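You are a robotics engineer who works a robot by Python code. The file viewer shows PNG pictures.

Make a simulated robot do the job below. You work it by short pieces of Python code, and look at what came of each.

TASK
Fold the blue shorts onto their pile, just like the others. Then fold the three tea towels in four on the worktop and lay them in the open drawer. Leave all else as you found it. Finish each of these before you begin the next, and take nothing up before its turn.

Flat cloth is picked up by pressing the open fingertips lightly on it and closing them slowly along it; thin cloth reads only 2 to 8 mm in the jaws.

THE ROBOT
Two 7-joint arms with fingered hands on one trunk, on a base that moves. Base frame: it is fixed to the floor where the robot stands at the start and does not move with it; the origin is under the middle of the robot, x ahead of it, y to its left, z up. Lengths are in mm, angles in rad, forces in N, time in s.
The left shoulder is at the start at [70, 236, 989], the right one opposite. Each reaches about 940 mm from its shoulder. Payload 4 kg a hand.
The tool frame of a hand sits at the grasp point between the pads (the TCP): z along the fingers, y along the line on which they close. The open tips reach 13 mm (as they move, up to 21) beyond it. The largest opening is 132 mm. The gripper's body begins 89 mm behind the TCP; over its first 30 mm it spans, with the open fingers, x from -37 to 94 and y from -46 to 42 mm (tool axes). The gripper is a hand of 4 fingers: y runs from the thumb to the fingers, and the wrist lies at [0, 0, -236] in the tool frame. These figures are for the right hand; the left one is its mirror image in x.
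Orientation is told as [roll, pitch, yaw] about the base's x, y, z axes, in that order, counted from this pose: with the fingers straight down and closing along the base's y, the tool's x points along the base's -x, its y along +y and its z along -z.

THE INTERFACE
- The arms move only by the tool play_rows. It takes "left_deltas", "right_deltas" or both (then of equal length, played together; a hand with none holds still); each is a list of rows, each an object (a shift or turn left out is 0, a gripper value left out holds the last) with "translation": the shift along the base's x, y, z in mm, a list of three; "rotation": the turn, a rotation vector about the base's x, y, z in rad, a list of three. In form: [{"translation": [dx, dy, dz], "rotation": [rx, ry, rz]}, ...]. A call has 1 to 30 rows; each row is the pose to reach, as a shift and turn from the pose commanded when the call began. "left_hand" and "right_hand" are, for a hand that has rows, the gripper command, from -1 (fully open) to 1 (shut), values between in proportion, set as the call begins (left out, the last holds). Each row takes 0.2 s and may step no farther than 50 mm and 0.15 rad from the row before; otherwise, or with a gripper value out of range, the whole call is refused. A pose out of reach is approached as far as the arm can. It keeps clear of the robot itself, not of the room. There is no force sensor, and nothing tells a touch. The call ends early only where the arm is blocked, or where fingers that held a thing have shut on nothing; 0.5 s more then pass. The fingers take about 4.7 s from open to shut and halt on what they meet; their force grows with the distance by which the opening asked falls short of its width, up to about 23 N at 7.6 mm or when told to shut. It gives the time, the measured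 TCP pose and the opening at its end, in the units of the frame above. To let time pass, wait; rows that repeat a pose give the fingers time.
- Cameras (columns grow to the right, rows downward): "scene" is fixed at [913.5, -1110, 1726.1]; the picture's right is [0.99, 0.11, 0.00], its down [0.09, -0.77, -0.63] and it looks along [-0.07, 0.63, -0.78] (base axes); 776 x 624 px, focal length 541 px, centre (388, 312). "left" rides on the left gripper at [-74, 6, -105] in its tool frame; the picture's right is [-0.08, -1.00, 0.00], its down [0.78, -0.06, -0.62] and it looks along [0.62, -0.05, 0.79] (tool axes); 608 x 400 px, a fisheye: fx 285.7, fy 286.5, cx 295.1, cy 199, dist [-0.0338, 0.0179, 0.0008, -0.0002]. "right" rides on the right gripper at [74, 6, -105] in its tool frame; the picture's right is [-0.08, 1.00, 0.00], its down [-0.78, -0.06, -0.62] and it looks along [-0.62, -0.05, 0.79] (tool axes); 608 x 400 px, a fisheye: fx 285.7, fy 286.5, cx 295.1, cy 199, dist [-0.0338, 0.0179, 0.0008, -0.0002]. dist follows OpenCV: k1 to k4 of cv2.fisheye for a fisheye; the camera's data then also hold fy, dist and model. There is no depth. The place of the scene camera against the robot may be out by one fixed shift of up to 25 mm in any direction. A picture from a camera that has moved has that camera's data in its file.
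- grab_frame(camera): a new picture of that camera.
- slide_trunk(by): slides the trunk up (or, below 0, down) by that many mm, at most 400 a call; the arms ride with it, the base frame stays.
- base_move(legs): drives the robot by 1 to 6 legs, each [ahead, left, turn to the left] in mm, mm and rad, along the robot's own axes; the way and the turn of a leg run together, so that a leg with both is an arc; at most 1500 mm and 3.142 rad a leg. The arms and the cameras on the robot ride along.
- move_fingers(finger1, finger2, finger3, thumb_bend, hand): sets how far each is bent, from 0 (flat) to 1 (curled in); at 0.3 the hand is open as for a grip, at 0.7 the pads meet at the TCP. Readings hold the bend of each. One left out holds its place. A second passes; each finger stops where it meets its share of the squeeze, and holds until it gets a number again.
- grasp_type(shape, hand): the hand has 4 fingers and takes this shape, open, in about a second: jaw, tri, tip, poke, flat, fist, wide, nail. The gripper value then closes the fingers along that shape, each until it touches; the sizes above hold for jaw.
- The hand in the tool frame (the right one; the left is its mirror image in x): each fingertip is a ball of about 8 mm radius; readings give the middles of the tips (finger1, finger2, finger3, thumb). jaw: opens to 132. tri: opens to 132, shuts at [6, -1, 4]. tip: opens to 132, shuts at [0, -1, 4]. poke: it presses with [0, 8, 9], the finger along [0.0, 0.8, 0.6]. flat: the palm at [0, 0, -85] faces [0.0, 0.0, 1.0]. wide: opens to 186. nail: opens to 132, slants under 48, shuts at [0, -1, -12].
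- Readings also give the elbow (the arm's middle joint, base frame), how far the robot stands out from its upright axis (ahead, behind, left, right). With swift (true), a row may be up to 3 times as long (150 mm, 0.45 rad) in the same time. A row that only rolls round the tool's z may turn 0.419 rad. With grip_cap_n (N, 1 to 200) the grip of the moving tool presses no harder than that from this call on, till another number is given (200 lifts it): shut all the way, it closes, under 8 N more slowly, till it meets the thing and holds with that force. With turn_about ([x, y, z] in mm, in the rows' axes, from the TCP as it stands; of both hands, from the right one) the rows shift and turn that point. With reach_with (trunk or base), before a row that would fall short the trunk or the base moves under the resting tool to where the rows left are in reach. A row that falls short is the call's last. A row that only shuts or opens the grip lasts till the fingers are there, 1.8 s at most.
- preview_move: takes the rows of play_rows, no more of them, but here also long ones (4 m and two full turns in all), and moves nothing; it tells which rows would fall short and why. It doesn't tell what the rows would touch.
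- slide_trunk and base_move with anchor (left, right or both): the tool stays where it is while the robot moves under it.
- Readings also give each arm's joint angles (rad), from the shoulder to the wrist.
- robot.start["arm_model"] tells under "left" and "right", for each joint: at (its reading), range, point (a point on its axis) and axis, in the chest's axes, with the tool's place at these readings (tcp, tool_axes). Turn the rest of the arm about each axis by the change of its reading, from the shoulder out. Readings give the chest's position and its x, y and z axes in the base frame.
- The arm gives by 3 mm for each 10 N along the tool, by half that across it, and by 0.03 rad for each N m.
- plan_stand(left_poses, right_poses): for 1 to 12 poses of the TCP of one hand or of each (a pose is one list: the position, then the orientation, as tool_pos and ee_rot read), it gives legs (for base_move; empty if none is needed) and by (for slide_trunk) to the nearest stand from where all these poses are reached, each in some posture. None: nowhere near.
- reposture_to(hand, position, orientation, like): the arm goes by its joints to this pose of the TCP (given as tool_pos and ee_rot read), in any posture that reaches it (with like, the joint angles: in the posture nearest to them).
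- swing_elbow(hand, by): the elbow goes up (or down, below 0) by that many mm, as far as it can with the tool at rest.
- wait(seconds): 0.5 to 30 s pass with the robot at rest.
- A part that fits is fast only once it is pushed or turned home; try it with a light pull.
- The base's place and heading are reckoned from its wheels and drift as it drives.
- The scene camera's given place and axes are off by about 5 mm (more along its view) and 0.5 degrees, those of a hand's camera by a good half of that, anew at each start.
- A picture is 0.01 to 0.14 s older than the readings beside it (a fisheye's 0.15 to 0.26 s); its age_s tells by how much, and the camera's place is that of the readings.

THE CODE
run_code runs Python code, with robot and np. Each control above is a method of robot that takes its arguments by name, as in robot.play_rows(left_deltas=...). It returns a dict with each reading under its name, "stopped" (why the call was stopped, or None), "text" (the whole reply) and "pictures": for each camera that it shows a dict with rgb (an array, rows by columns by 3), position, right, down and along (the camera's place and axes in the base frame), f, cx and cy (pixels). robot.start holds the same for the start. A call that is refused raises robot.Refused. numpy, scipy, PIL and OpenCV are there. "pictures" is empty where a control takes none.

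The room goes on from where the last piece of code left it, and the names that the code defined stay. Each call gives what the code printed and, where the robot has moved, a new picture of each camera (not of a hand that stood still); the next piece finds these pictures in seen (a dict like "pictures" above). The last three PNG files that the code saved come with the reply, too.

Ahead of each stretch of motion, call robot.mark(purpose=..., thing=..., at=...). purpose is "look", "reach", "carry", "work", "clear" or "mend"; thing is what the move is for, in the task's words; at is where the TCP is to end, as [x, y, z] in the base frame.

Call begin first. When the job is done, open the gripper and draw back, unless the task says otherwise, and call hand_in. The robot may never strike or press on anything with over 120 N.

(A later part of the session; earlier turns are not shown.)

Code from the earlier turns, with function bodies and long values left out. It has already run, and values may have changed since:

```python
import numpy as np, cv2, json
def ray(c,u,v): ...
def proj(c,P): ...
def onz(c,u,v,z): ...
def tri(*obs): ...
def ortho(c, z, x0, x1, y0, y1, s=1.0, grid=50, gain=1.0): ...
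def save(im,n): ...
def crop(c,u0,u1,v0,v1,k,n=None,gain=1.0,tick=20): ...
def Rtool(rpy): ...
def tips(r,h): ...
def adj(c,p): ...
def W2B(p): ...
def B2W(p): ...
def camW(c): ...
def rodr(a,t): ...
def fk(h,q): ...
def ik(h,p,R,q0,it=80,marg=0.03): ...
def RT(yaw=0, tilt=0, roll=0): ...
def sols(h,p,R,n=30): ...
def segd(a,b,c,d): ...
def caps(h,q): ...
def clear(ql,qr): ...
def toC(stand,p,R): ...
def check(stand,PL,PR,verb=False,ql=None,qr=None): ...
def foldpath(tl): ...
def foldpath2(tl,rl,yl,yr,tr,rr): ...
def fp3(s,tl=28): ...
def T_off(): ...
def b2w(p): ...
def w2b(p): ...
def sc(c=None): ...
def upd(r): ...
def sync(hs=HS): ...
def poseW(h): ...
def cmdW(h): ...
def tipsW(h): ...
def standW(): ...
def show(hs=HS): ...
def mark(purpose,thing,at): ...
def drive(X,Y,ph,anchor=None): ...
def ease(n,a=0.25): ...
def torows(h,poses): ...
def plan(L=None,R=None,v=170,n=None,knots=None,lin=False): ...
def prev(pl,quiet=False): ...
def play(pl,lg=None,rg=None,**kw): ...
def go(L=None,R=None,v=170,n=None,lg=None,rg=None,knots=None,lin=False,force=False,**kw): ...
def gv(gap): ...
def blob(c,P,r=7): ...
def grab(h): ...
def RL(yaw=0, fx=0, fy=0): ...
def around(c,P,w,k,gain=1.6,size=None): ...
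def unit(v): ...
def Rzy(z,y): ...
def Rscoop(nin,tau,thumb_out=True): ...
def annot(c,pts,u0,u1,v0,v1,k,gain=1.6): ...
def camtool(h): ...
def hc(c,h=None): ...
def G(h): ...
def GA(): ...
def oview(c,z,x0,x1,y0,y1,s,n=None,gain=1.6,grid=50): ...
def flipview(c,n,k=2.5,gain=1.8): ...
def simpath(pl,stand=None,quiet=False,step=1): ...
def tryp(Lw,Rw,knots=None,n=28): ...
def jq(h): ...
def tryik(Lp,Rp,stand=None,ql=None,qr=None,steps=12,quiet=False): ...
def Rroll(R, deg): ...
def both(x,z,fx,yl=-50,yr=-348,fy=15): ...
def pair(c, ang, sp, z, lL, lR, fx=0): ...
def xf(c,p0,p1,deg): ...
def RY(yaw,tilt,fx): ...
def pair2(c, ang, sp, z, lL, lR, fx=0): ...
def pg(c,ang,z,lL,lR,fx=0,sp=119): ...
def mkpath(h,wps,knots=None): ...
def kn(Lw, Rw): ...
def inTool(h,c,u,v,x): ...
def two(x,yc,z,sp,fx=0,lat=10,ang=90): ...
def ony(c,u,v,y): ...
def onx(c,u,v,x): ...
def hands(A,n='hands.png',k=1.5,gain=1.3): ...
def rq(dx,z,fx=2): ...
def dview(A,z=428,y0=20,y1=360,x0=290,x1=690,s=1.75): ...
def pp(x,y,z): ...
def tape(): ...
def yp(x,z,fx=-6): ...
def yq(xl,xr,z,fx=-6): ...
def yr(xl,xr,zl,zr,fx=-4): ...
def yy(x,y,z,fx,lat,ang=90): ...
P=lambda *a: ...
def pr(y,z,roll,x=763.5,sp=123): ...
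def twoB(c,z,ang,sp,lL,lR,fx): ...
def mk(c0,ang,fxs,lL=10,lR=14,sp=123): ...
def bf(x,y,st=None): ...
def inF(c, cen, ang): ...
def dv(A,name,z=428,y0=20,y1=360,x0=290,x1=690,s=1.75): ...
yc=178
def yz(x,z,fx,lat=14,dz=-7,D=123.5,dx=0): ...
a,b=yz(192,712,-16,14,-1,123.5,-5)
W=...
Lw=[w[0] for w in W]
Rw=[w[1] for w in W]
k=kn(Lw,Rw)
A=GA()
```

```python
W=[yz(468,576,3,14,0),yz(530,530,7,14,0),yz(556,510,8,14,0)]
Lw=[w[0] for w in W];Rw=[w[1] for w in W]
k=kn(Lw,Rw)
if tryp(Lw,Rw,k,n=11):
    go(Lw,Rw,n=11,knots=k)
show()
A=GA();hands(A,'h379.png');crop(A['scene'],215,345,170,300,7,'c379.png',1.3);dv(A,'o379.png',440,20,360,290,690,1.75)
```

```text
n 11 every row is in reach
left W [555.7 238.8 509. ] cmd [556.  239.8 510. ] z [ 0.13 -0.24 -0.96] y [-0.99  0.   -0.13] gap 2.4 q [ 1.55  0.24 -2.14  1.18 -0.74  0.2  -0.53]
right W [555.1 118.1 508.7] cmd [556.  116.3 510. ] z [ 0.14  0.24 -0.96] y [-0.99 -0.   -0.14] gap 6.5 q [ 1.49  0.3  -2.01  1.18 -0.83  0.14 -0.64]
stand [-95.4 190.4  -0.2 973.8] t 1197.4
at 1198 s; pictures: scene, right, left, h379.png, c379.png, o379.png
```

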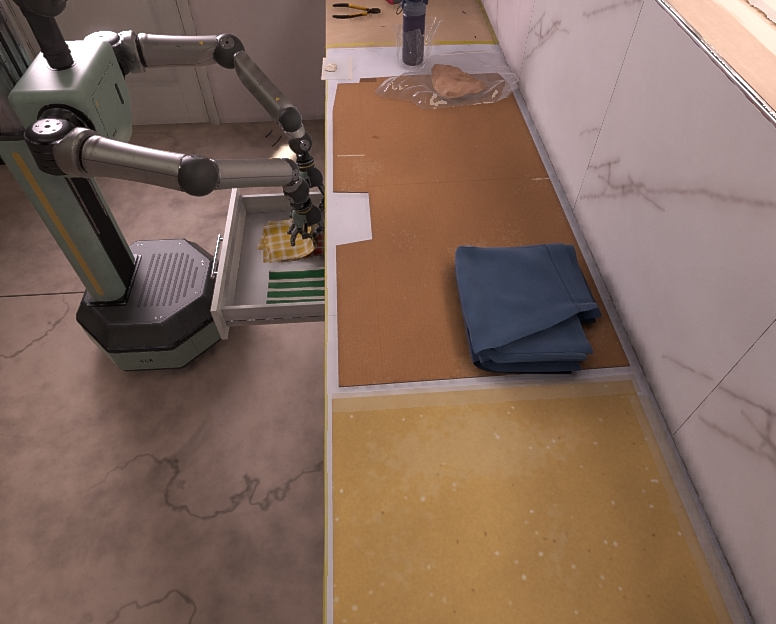

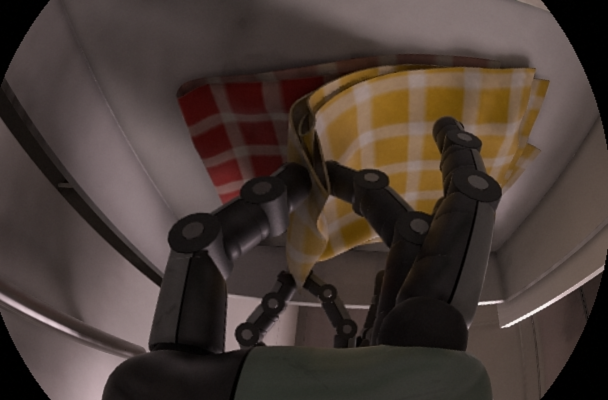

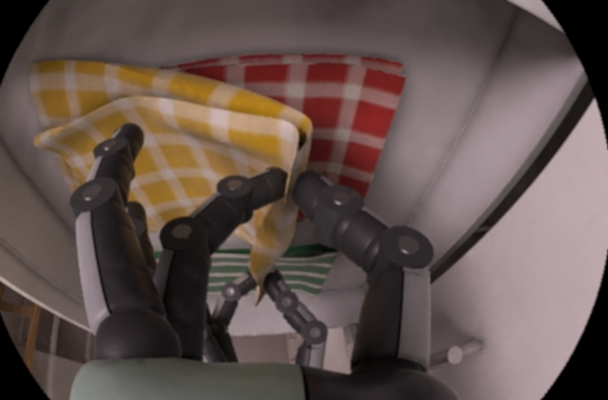

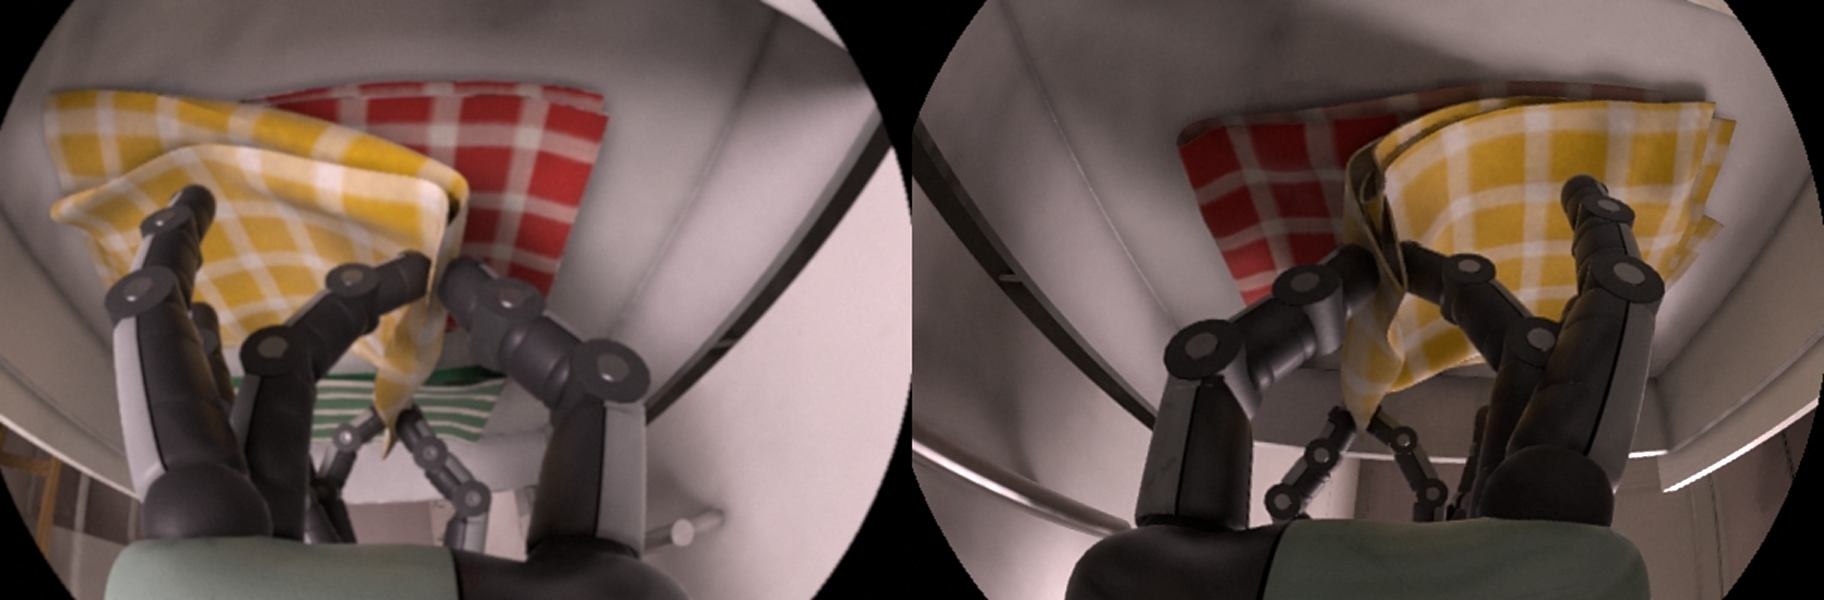

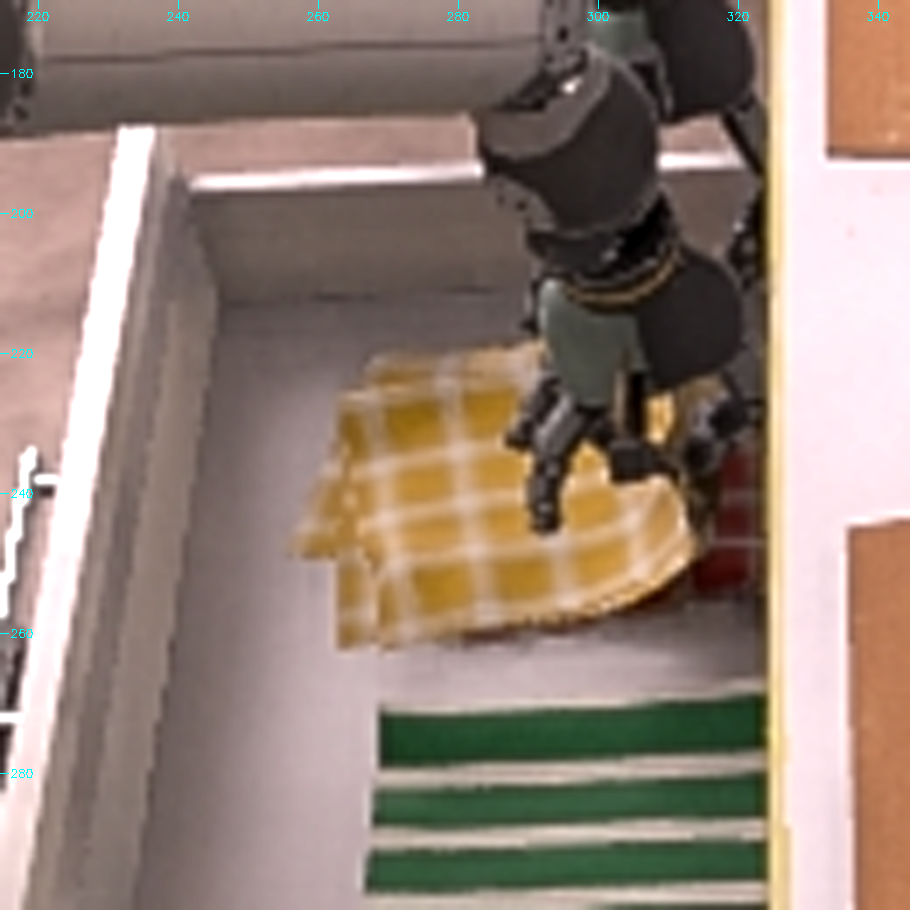

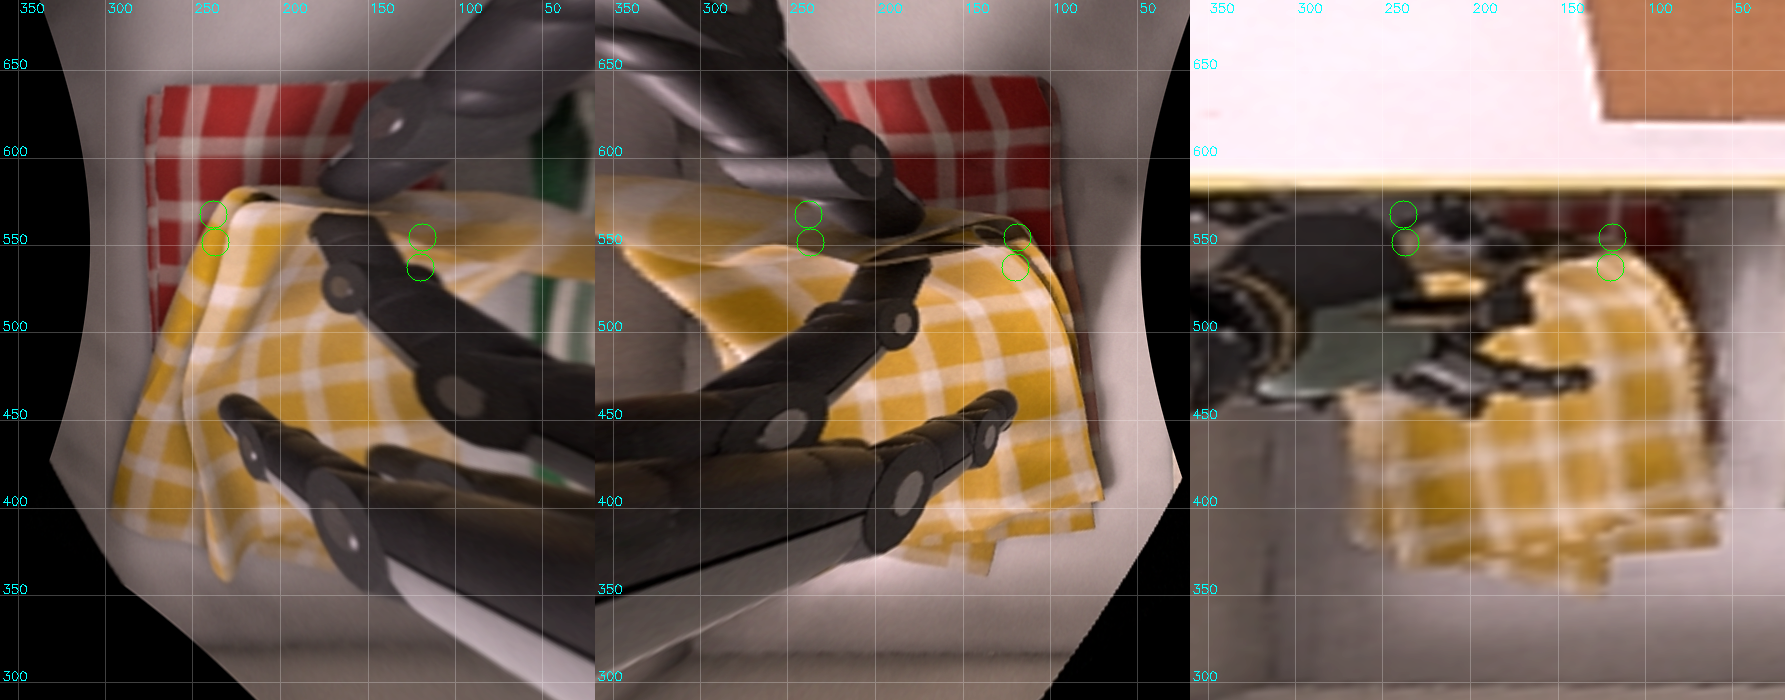

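```python
W=[yz(572,496,9,14,0),yz(582,486,10,14,0)]
Lw=[w[0] for w in W];Rw=[w[1] for w in W]
go(Lw,Rw,n=4,knots=kn(Lw,Rw))
mark('clear','yellow tea towel',P(582,178,486))
play({'left':[Lw[-1]]*4,'right':[Rw[-1]]*4},lg=gv(28),rg=gv(28))
show()
A=GA();hands(A,'h380.png');dv(A,'o380.png',445,20,360,290,690,1.75)
```

```text
left W [582.8 240.7 484.8] cmd [582.  239.8 486. ] z [ 0.17 -0.24 -0.96] y [-0.98  0.   -0.17] gap 29.4 q [ 1.49  0.18 -2.17  1.02 -0.69  0.22 -0.58]
right W [582.  115.9 485.5] cmd [582.  116.3 486. ] z [ 0.17  0.25 -0.95] y [-0.98 -0.   -0.17] gap 28.6 q [ 1.44  0.24 -2.04  1.02 -0.77  0.17 -0.71]
stand [-95.4 190.4  -0.2 973.8] t 1200.5
at 1201 s; pictures: scene, right, left, h380.png, o380.png
```

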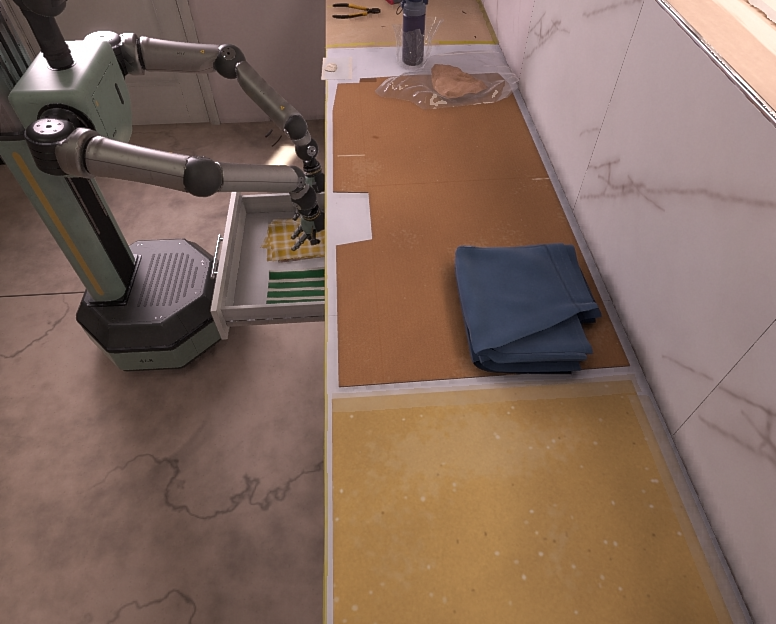

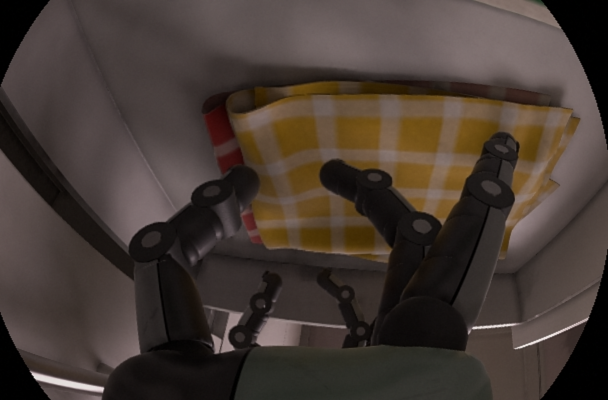

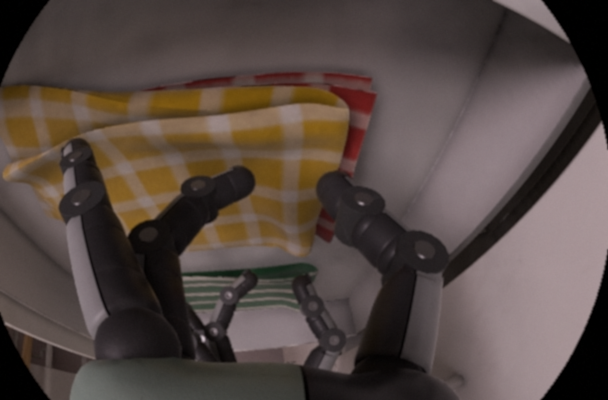

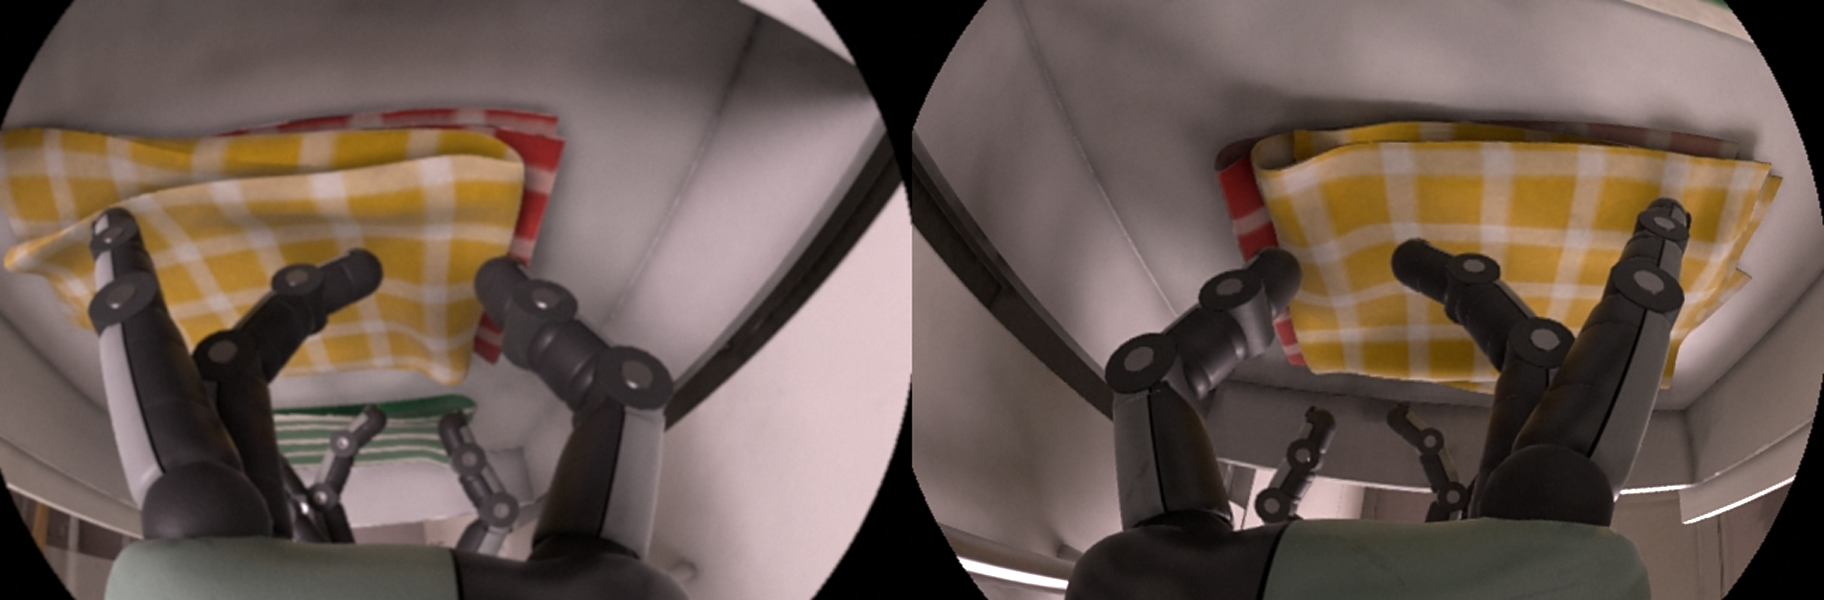

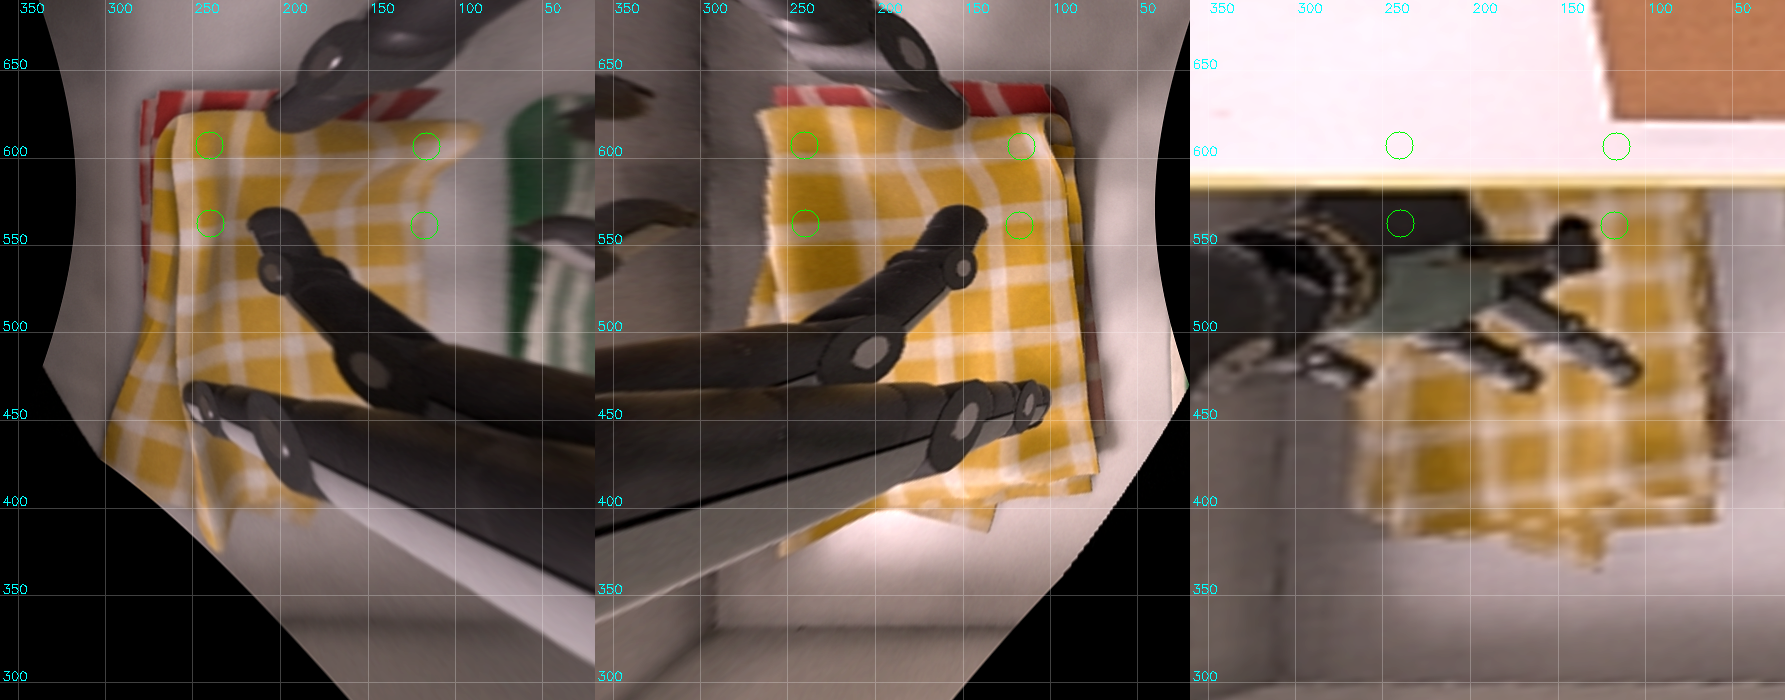

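```python
a0,b0=yz(578,515,10,14,0);a1,b1=yz(545,560,10,14,0)
Lw=[a0,a1,(P(480,245,580),RY(125,-8,4)),(P(415,238,560),RT(180,0))]
Rw=[b0,(b1[0]+[0,-12,0],b1[1]),(P(490,55,600),RY(90,14,4)),(P(440,25,615),RY(90,10,0))]
k=kn(Lw,Rw)
ok=tryp(Lw,Rw,k,n=20);q=tryik(Lw,Rw)
if ok:
    mark('mend','yellow tea towel',P(415,238,560))
    go(Lw,Rw,n=20,knots=k,lg=gv(40))
show()
A=GA();hands(A,'h381.png');dv(A,'o381.png',445,20,360,290,690,1.75)
```

```text
n 20 every row is in reach
[np.float64(0.0), np.float64(0.0)] clr 64 [ 1.54  0.19 -2.15  1.07 -0.72  0.23 -0.56] [ 1.49  0.26 -2.02  1.06 -0.81  0.18 -0.69]
[np.float64(0.2), np.float64(0.1)] clr 75 [ 1.64  0.3  -2.1   1.33 -0.79  0.14 -0.48] [ 1.58  0.4  -1.98  1.34 -0.88  0.09 -0.61]
[np.float64(0.0), np.float64(0.1)] clr 131 [ 1.64  0.35 -1.95  1.56 -1.05 -0.03  0.26] [ 1.67  0.58 -1.96  1.56 -0.99  0.16 -0.57]
[np.float64(0.0), np.float64(0.0)] clr 136 [ 1.51  0.28 -1.81  1.56 -1.31 -0.05  1.28] [ 1.73  0.66 -1.97  1.72 -1.1   0.17 -0.5 ]
left W [416.  238.4 559.2] cmd [415. 238. 560.] z [-0. -0. -1.] y [-0. -1.  0.] gap 40.2 q [ 1.57  0.28 -1.89  1.6  -1.24 -0.02  1.32]
right W [440.3  25.  614.7] cmd [440.  25. 615.] z [ 0.01  0.17 -0.98] y [-1.   -0.   -0.01] gap 28.6 q [ 1.75  0.66 -2.    1.75 -1.07  0.16 -0.48]
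stand [-95.4 190.4  -0.2 977. ] t 1205.6
at 1206 s; pictures: scene, right, left, h381.png, o381.png
```

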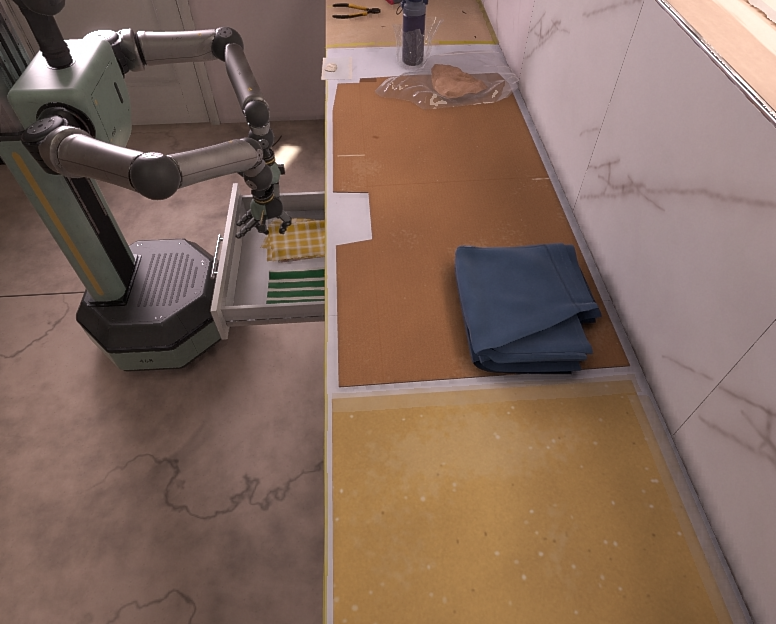

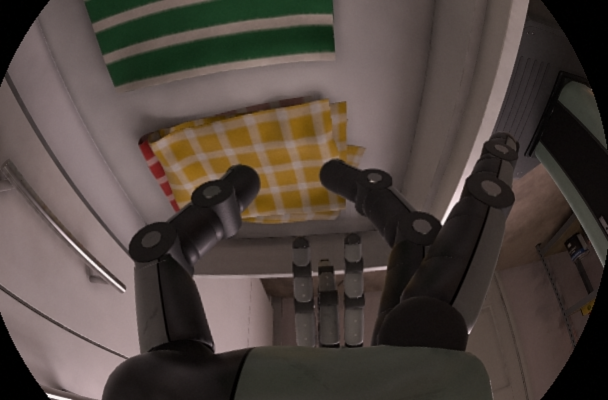

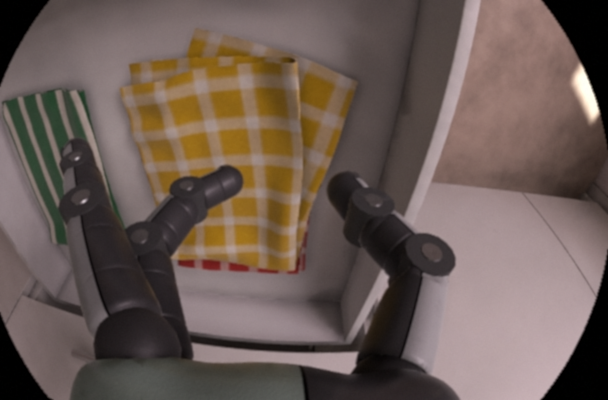

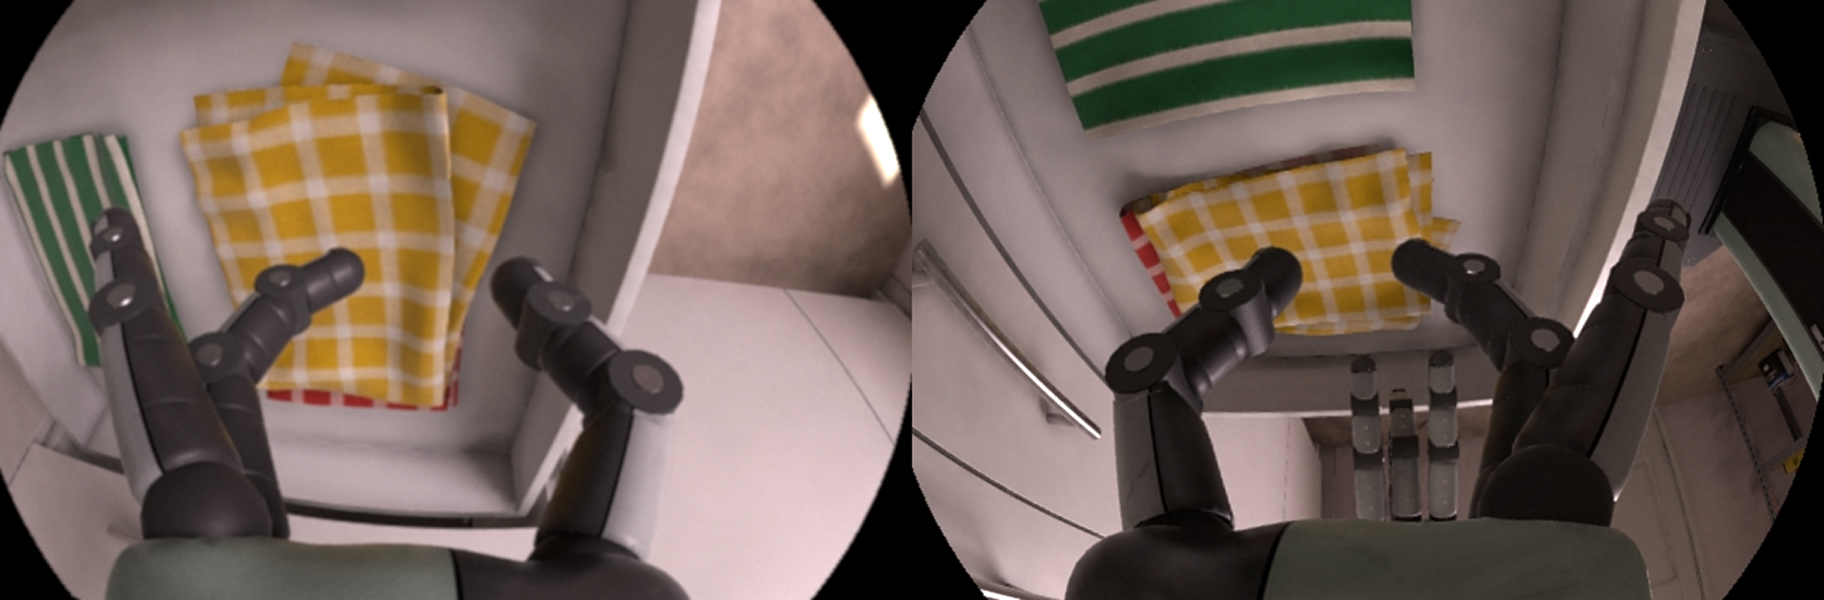

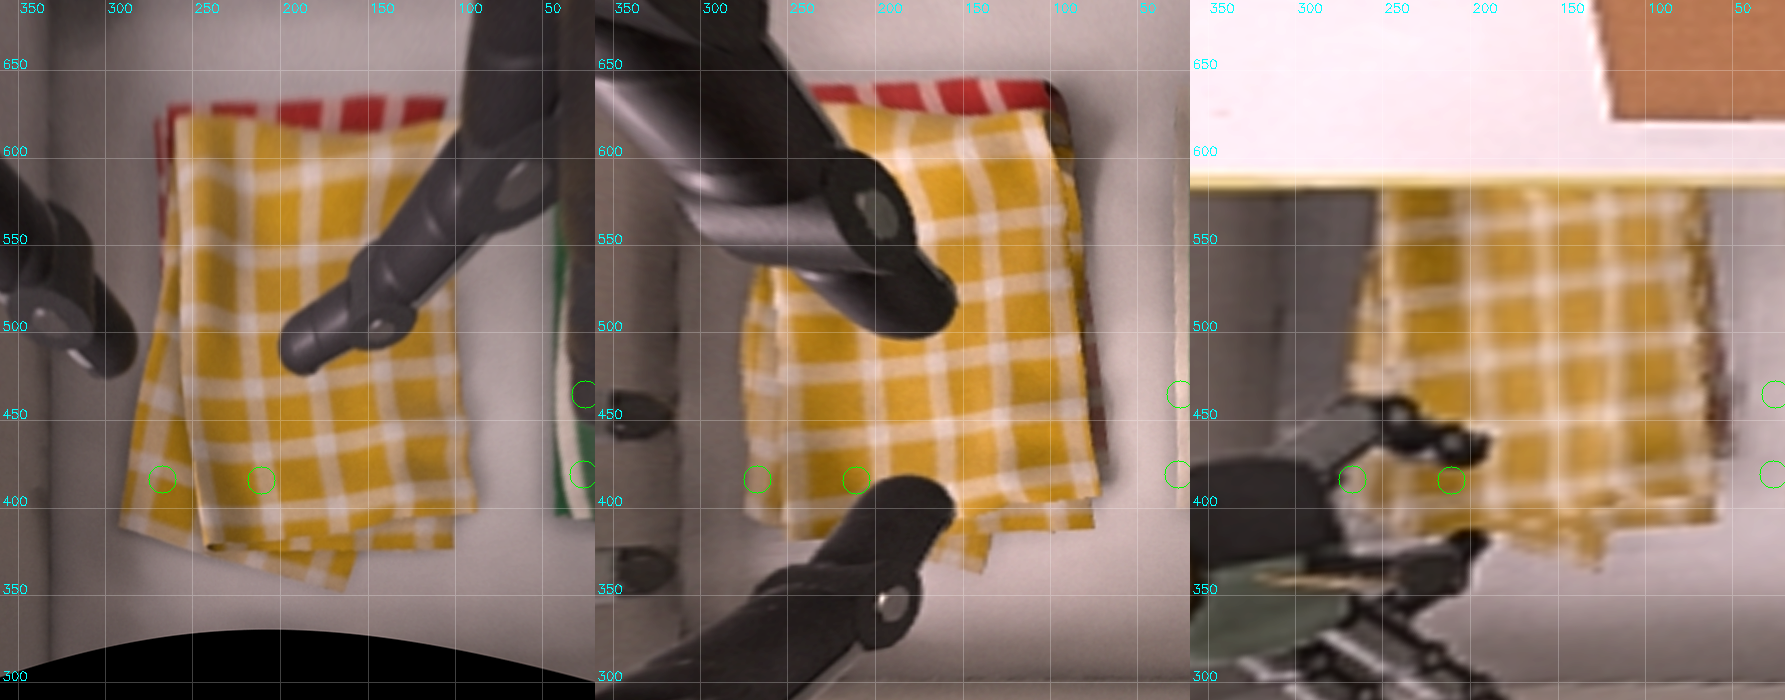

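```python
crop(A['left'],110,380,10,200,5,'c382.png',1.2)
crop(A['right'],240,390,85,235,7,'c383.png',1.6)
L_,R_=A['left'],A['right']
print('outF',tri((L_,121,87.5),(R_,328,99.5)))
print('inF',tri((L_,130,64),(R_,346.5,102)))
print('inT',tri((L_,196,29),(R_,365.5,147.5)))
print('tubeF',tri((L_,296,59),(R_,344,208)))
print('tubeT',tri((L_,357,83),(R_,335,218)))
print('crest L',onz(L_,296,270,455),'crest R',onz(R_,147,140,455))
```

```text
outF (array([403.5,  79.8, 430.3]), [2.0, 2.0])
inF (array([382.1,  88.6, 422.3]), [1.3, 1.3])
inT (array([355. , 157.3, 421.9]), [0.8, 0.8])
tubeF (array([379.8, 244.1, 447.7]), [4.0, 4.0])
tubeT (array([394. , 296.4, 426.6]), [1.2, 1.2])
crest L [609.7406628  261.06485088 455.        ] crest R [620.3630135   92.89081693 455.        ]
at 1206 s; pictures: c382.png, c383.png
```

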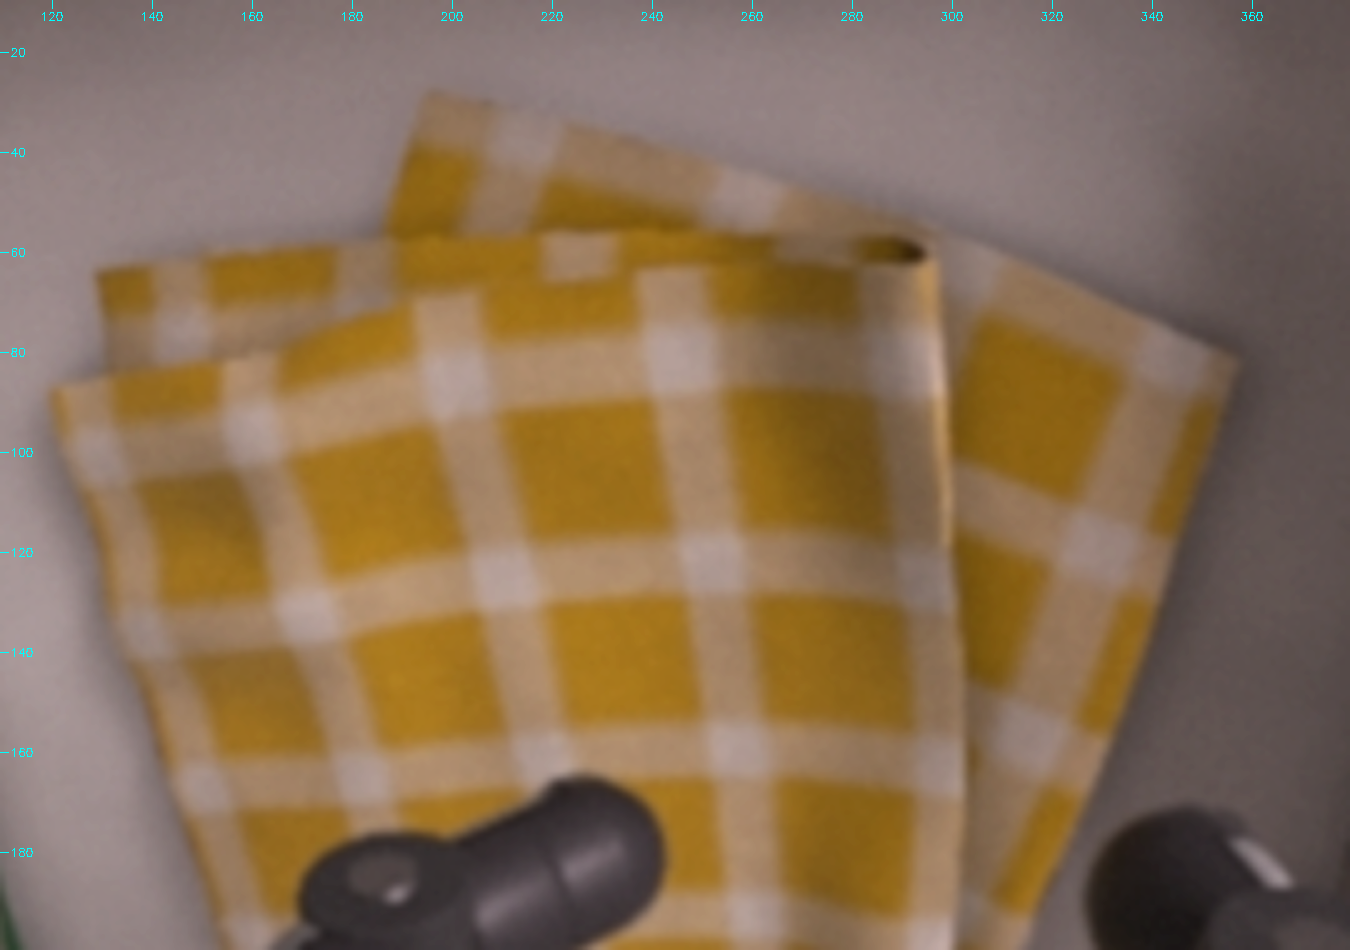

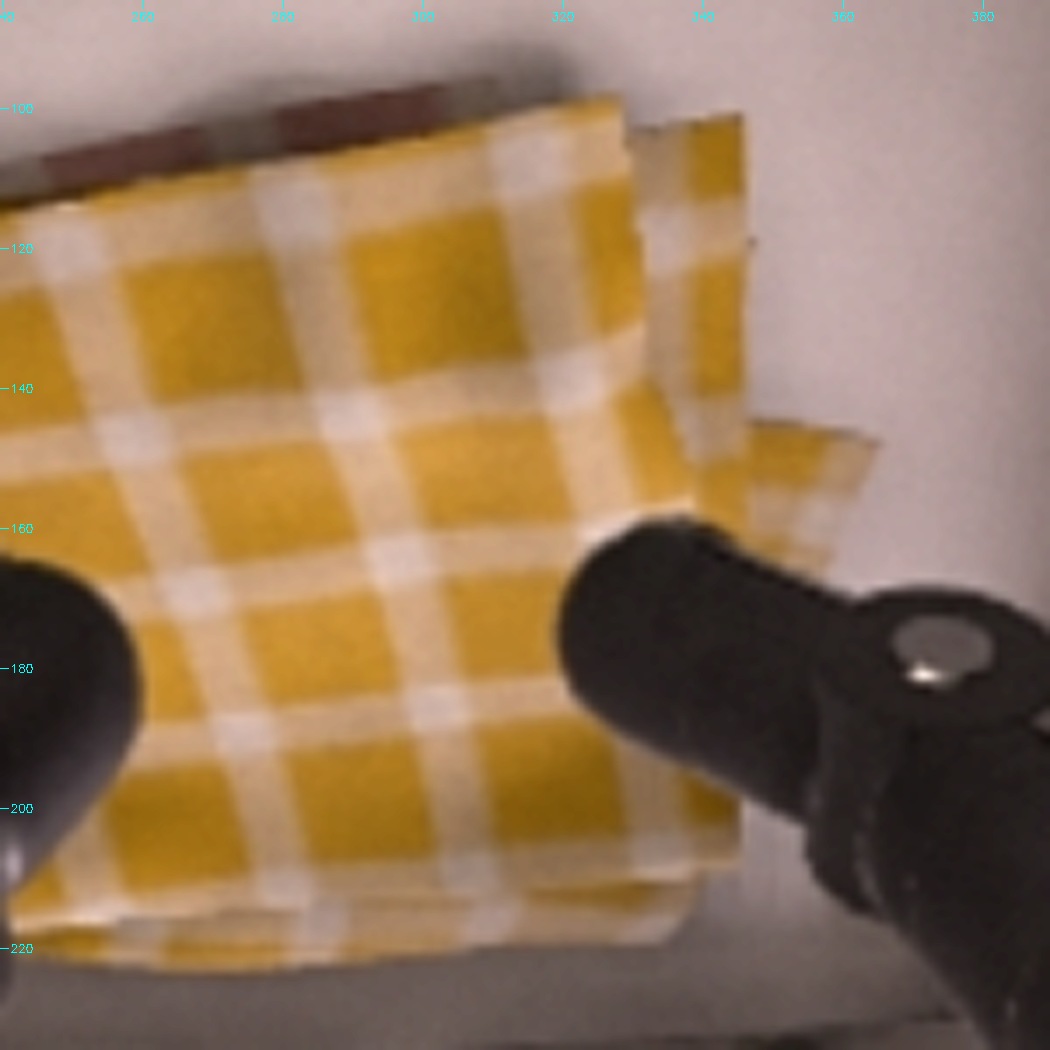

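```python
p,R=poseW('left');T=tipsW('left');th=R.T@(T[3]-p);fi=R.T@(T[1]-p);print(th,fi,R.T@(T[0]-p),R.T@(T[2]-p))
Rd=RT(180,12,10)
def atTh(x,y,z,R=Rd): return (P(x,y,z)-R@th,R)
W=[atTh(385,205,500),atTh(366,174,445)]
q=tryik(W+[atTh(375,139,430)],[cmdW('right')]*3)
mark('mend','yellow tea towel',W[-1][0])
go(W,None,v=130)
show();print(tipsW('left').round(1))
A=GA();hands(A,'h384.png');dv(A,'o384.png',422,20,330,290,520,2.6)
```

```text
[ -0.1 -28.6   4.2] [-0.3 27.8  5.3] [-23.5 101.3 -11. ] [ 23.  102.6 -12.2]
[np.float64(0.0), np.float64(0.1)] clr 95 [ 1.41  0.18 -1.88  1.34 -1.14  0.19  1.16] [ 1.75  0.65 -2.01  1.72 -1.07  0.18 -0.49]
[np.float64(0.1), np.float64(0.1)] clr 76 [ 1.31  0.08 -1.92  1.23 -1.06  0.14  1.15] [ 1.75  0.65 -2.01  1.72 -1.07  0.18 -0.49]
[np.float64(0.1), np.float64(0.1)] clr 42 [ 1.28 -0.05 -1.94  1.04 -1.05  0.19  1.12] [ 1.75  0.65 -2.01  1.72 -1.07  0.18 -0.49]
left W [367.6 146.8 452.9] cmd [367.  146.5 454. ] z [-0.21 -0.17 -0.96] y [-0.   -0.98  0.17] gap 40.2 q [ 1.31  0.1  -1.9   1.27 -1.08  0.1   1.15]
right W [440.2  25.  614.8] cmd [440.  25. 615.] z [ 0.01  0.18 -0.98] y [-1.   -0.   -0.01] gap 28.6 q [ 1.75  0.66 -2.    1.75 -1.07  0.16 -0.48]
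stand [-95.4 190.4  -0.2 977. ] t 1207.5
[[346.6  49.8 485.8]
 [366.2 118.6 452.7]
 [392.3  47.  477.8]
 [366.8 174.3 443.9]]
at 1207 s; pictures: scene, left, h384.png
```

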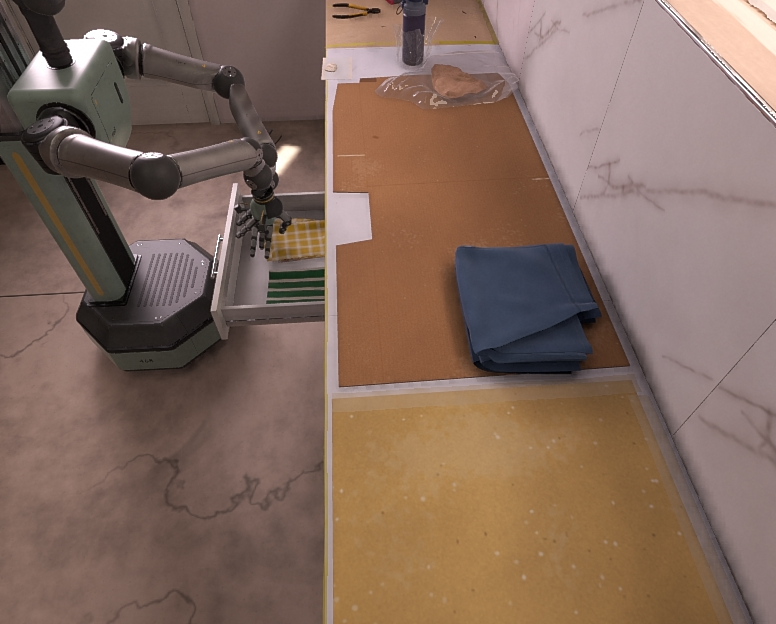

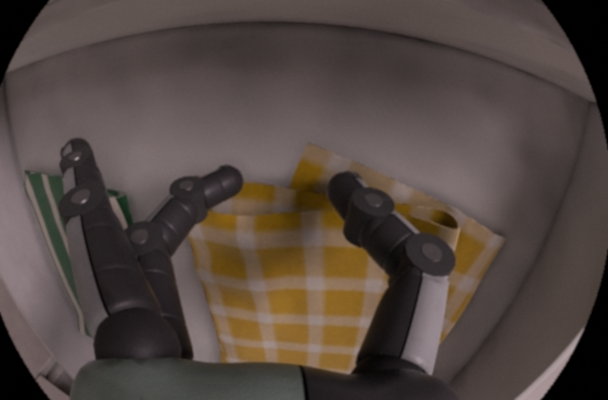

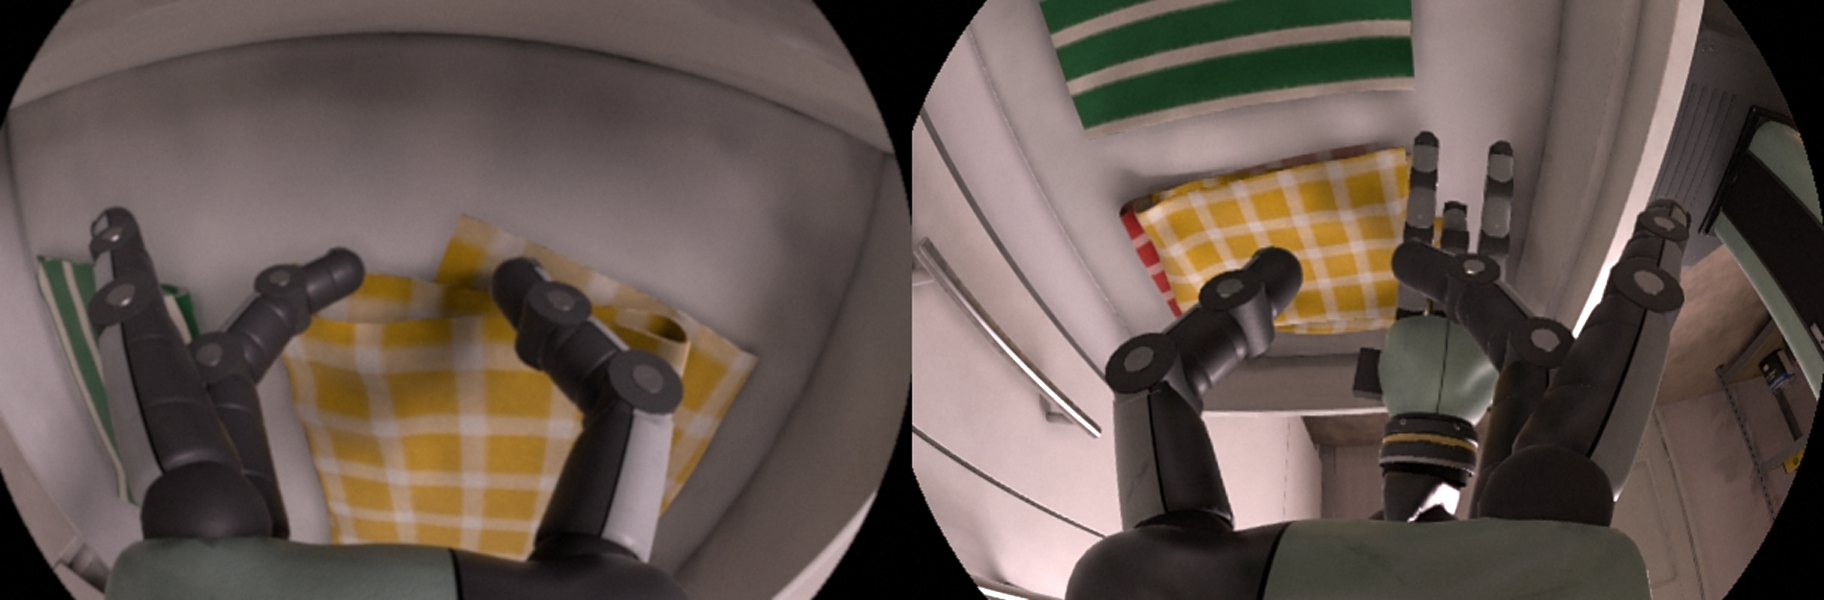

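```python
L2=A['left']
print('inT',tri((L_,196,29),(L2,308.5,142.5)))
print('tubeT',tri((L_,357,83),(L2,504,236)))
print('tubeF',tri((L_,296,59),(L2,459,223)))
print('outF',tri((L_,121,87.5),(L2,196,209)))
crop(L2,180,520,120,300,4,'c385.png',1.5)
im=oview(L2,422,320,450,100,310,5,'o385.png',1.5,10)
```

```text
inT (array([354.6, 154.2, 413. ]), [0.3, 0.3])
tubeT (array([396.7, 299.5, 416.9]), [0.8, 0.8])
tubeF (array([377.1, 242.9, 442.7]), [0.4, 0.4])
outF (array([398.6,  87.2, 434.8]), [4.1, 4.1])
at 1207 s; pictures: c385.png, o385.png
```

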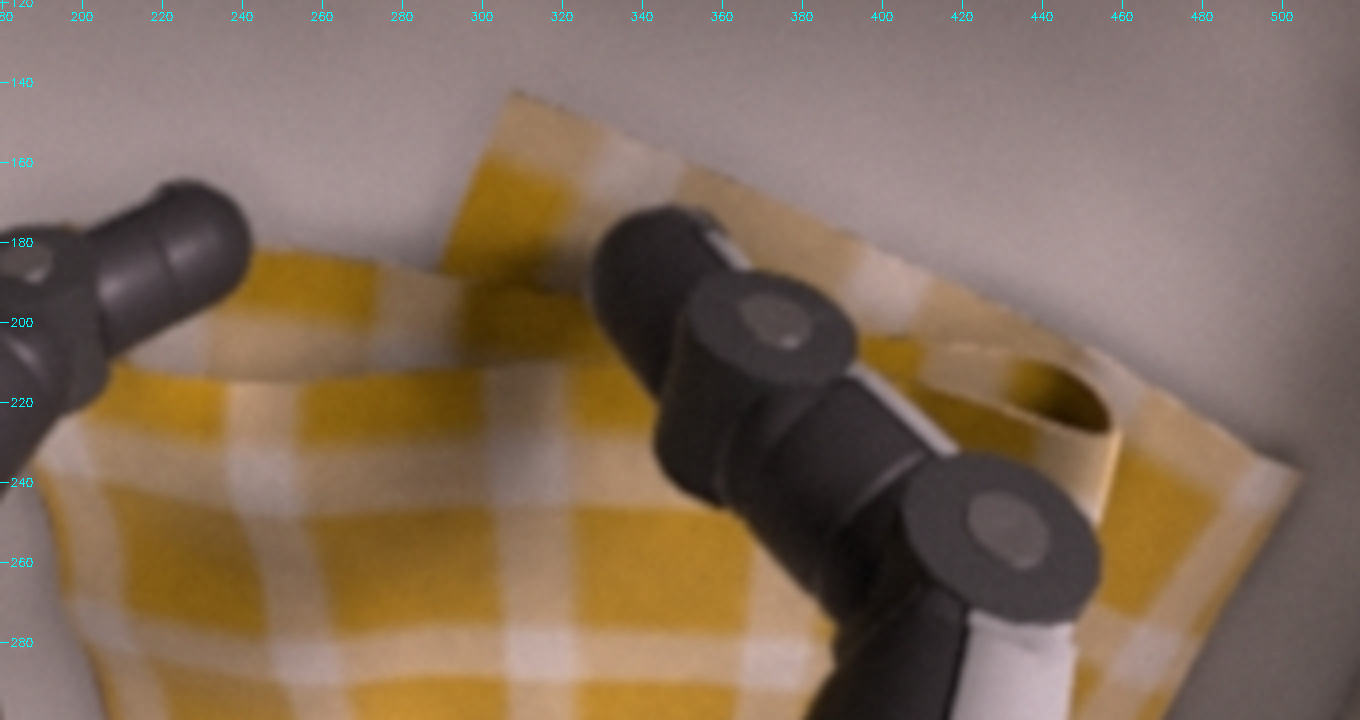

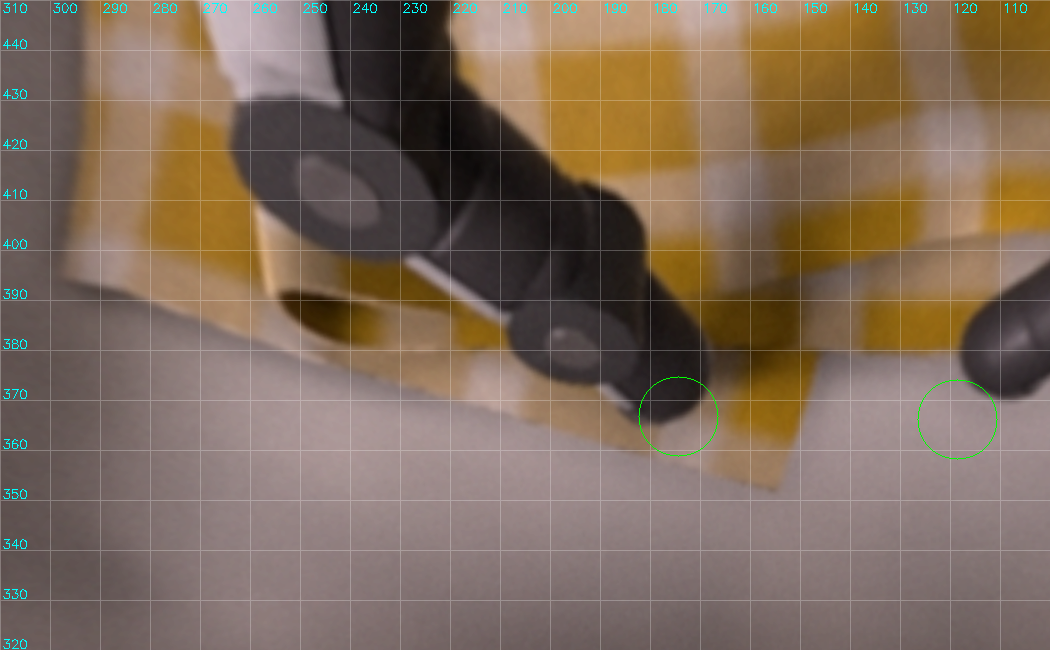

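```python
mark('mend','yellow tea towel',atTh(366,170,422)[0])
go([atTh(366,170,427)],None,n=3)
for z in (424,421,418):
    d=poseW('left')[0][2]-cmdW('left')[0][2];print(round(tipsW('left')[3][2],1),'defl',round(d,2))
    if d>0.7: break
    go([atTh(366,170,z)],None,n=1)
show();print(tipsW('left').round(1))
A=GA();crop(A['left'],180,520,120,300,4,'c386.png',1.5)
```

```text
432.1 defl 3.91
left W [367.5 144.3 439.9] cmd [367.  142.5 436. ] z [-0.2  -0.16 -0.97] y [-0.   -0.99  0.16] gap 41.3 q [ 1.28  0.08 -1.91  1.21 -1.07  0.1   1.13]
right W [439.7  25.2 615.4] cmd [440.  25. 615.] z [ 0.01  0.17 -0.98] y [-1.   -0.   -0.01] gap 28.6 q [ 1.75  0.66 -2.    1.75 -1.07  0.16 -0.48]
stand [-95.4 190.5  -0.2 977.5] t 1208.3
[[346.4  47.  471.9]
 [366.  116.1 439.4]
 [392.1  44.2 464. ]
 [367.7 173.  432.1]]
at 1208 s; pictures: scene, left, c386.png
```

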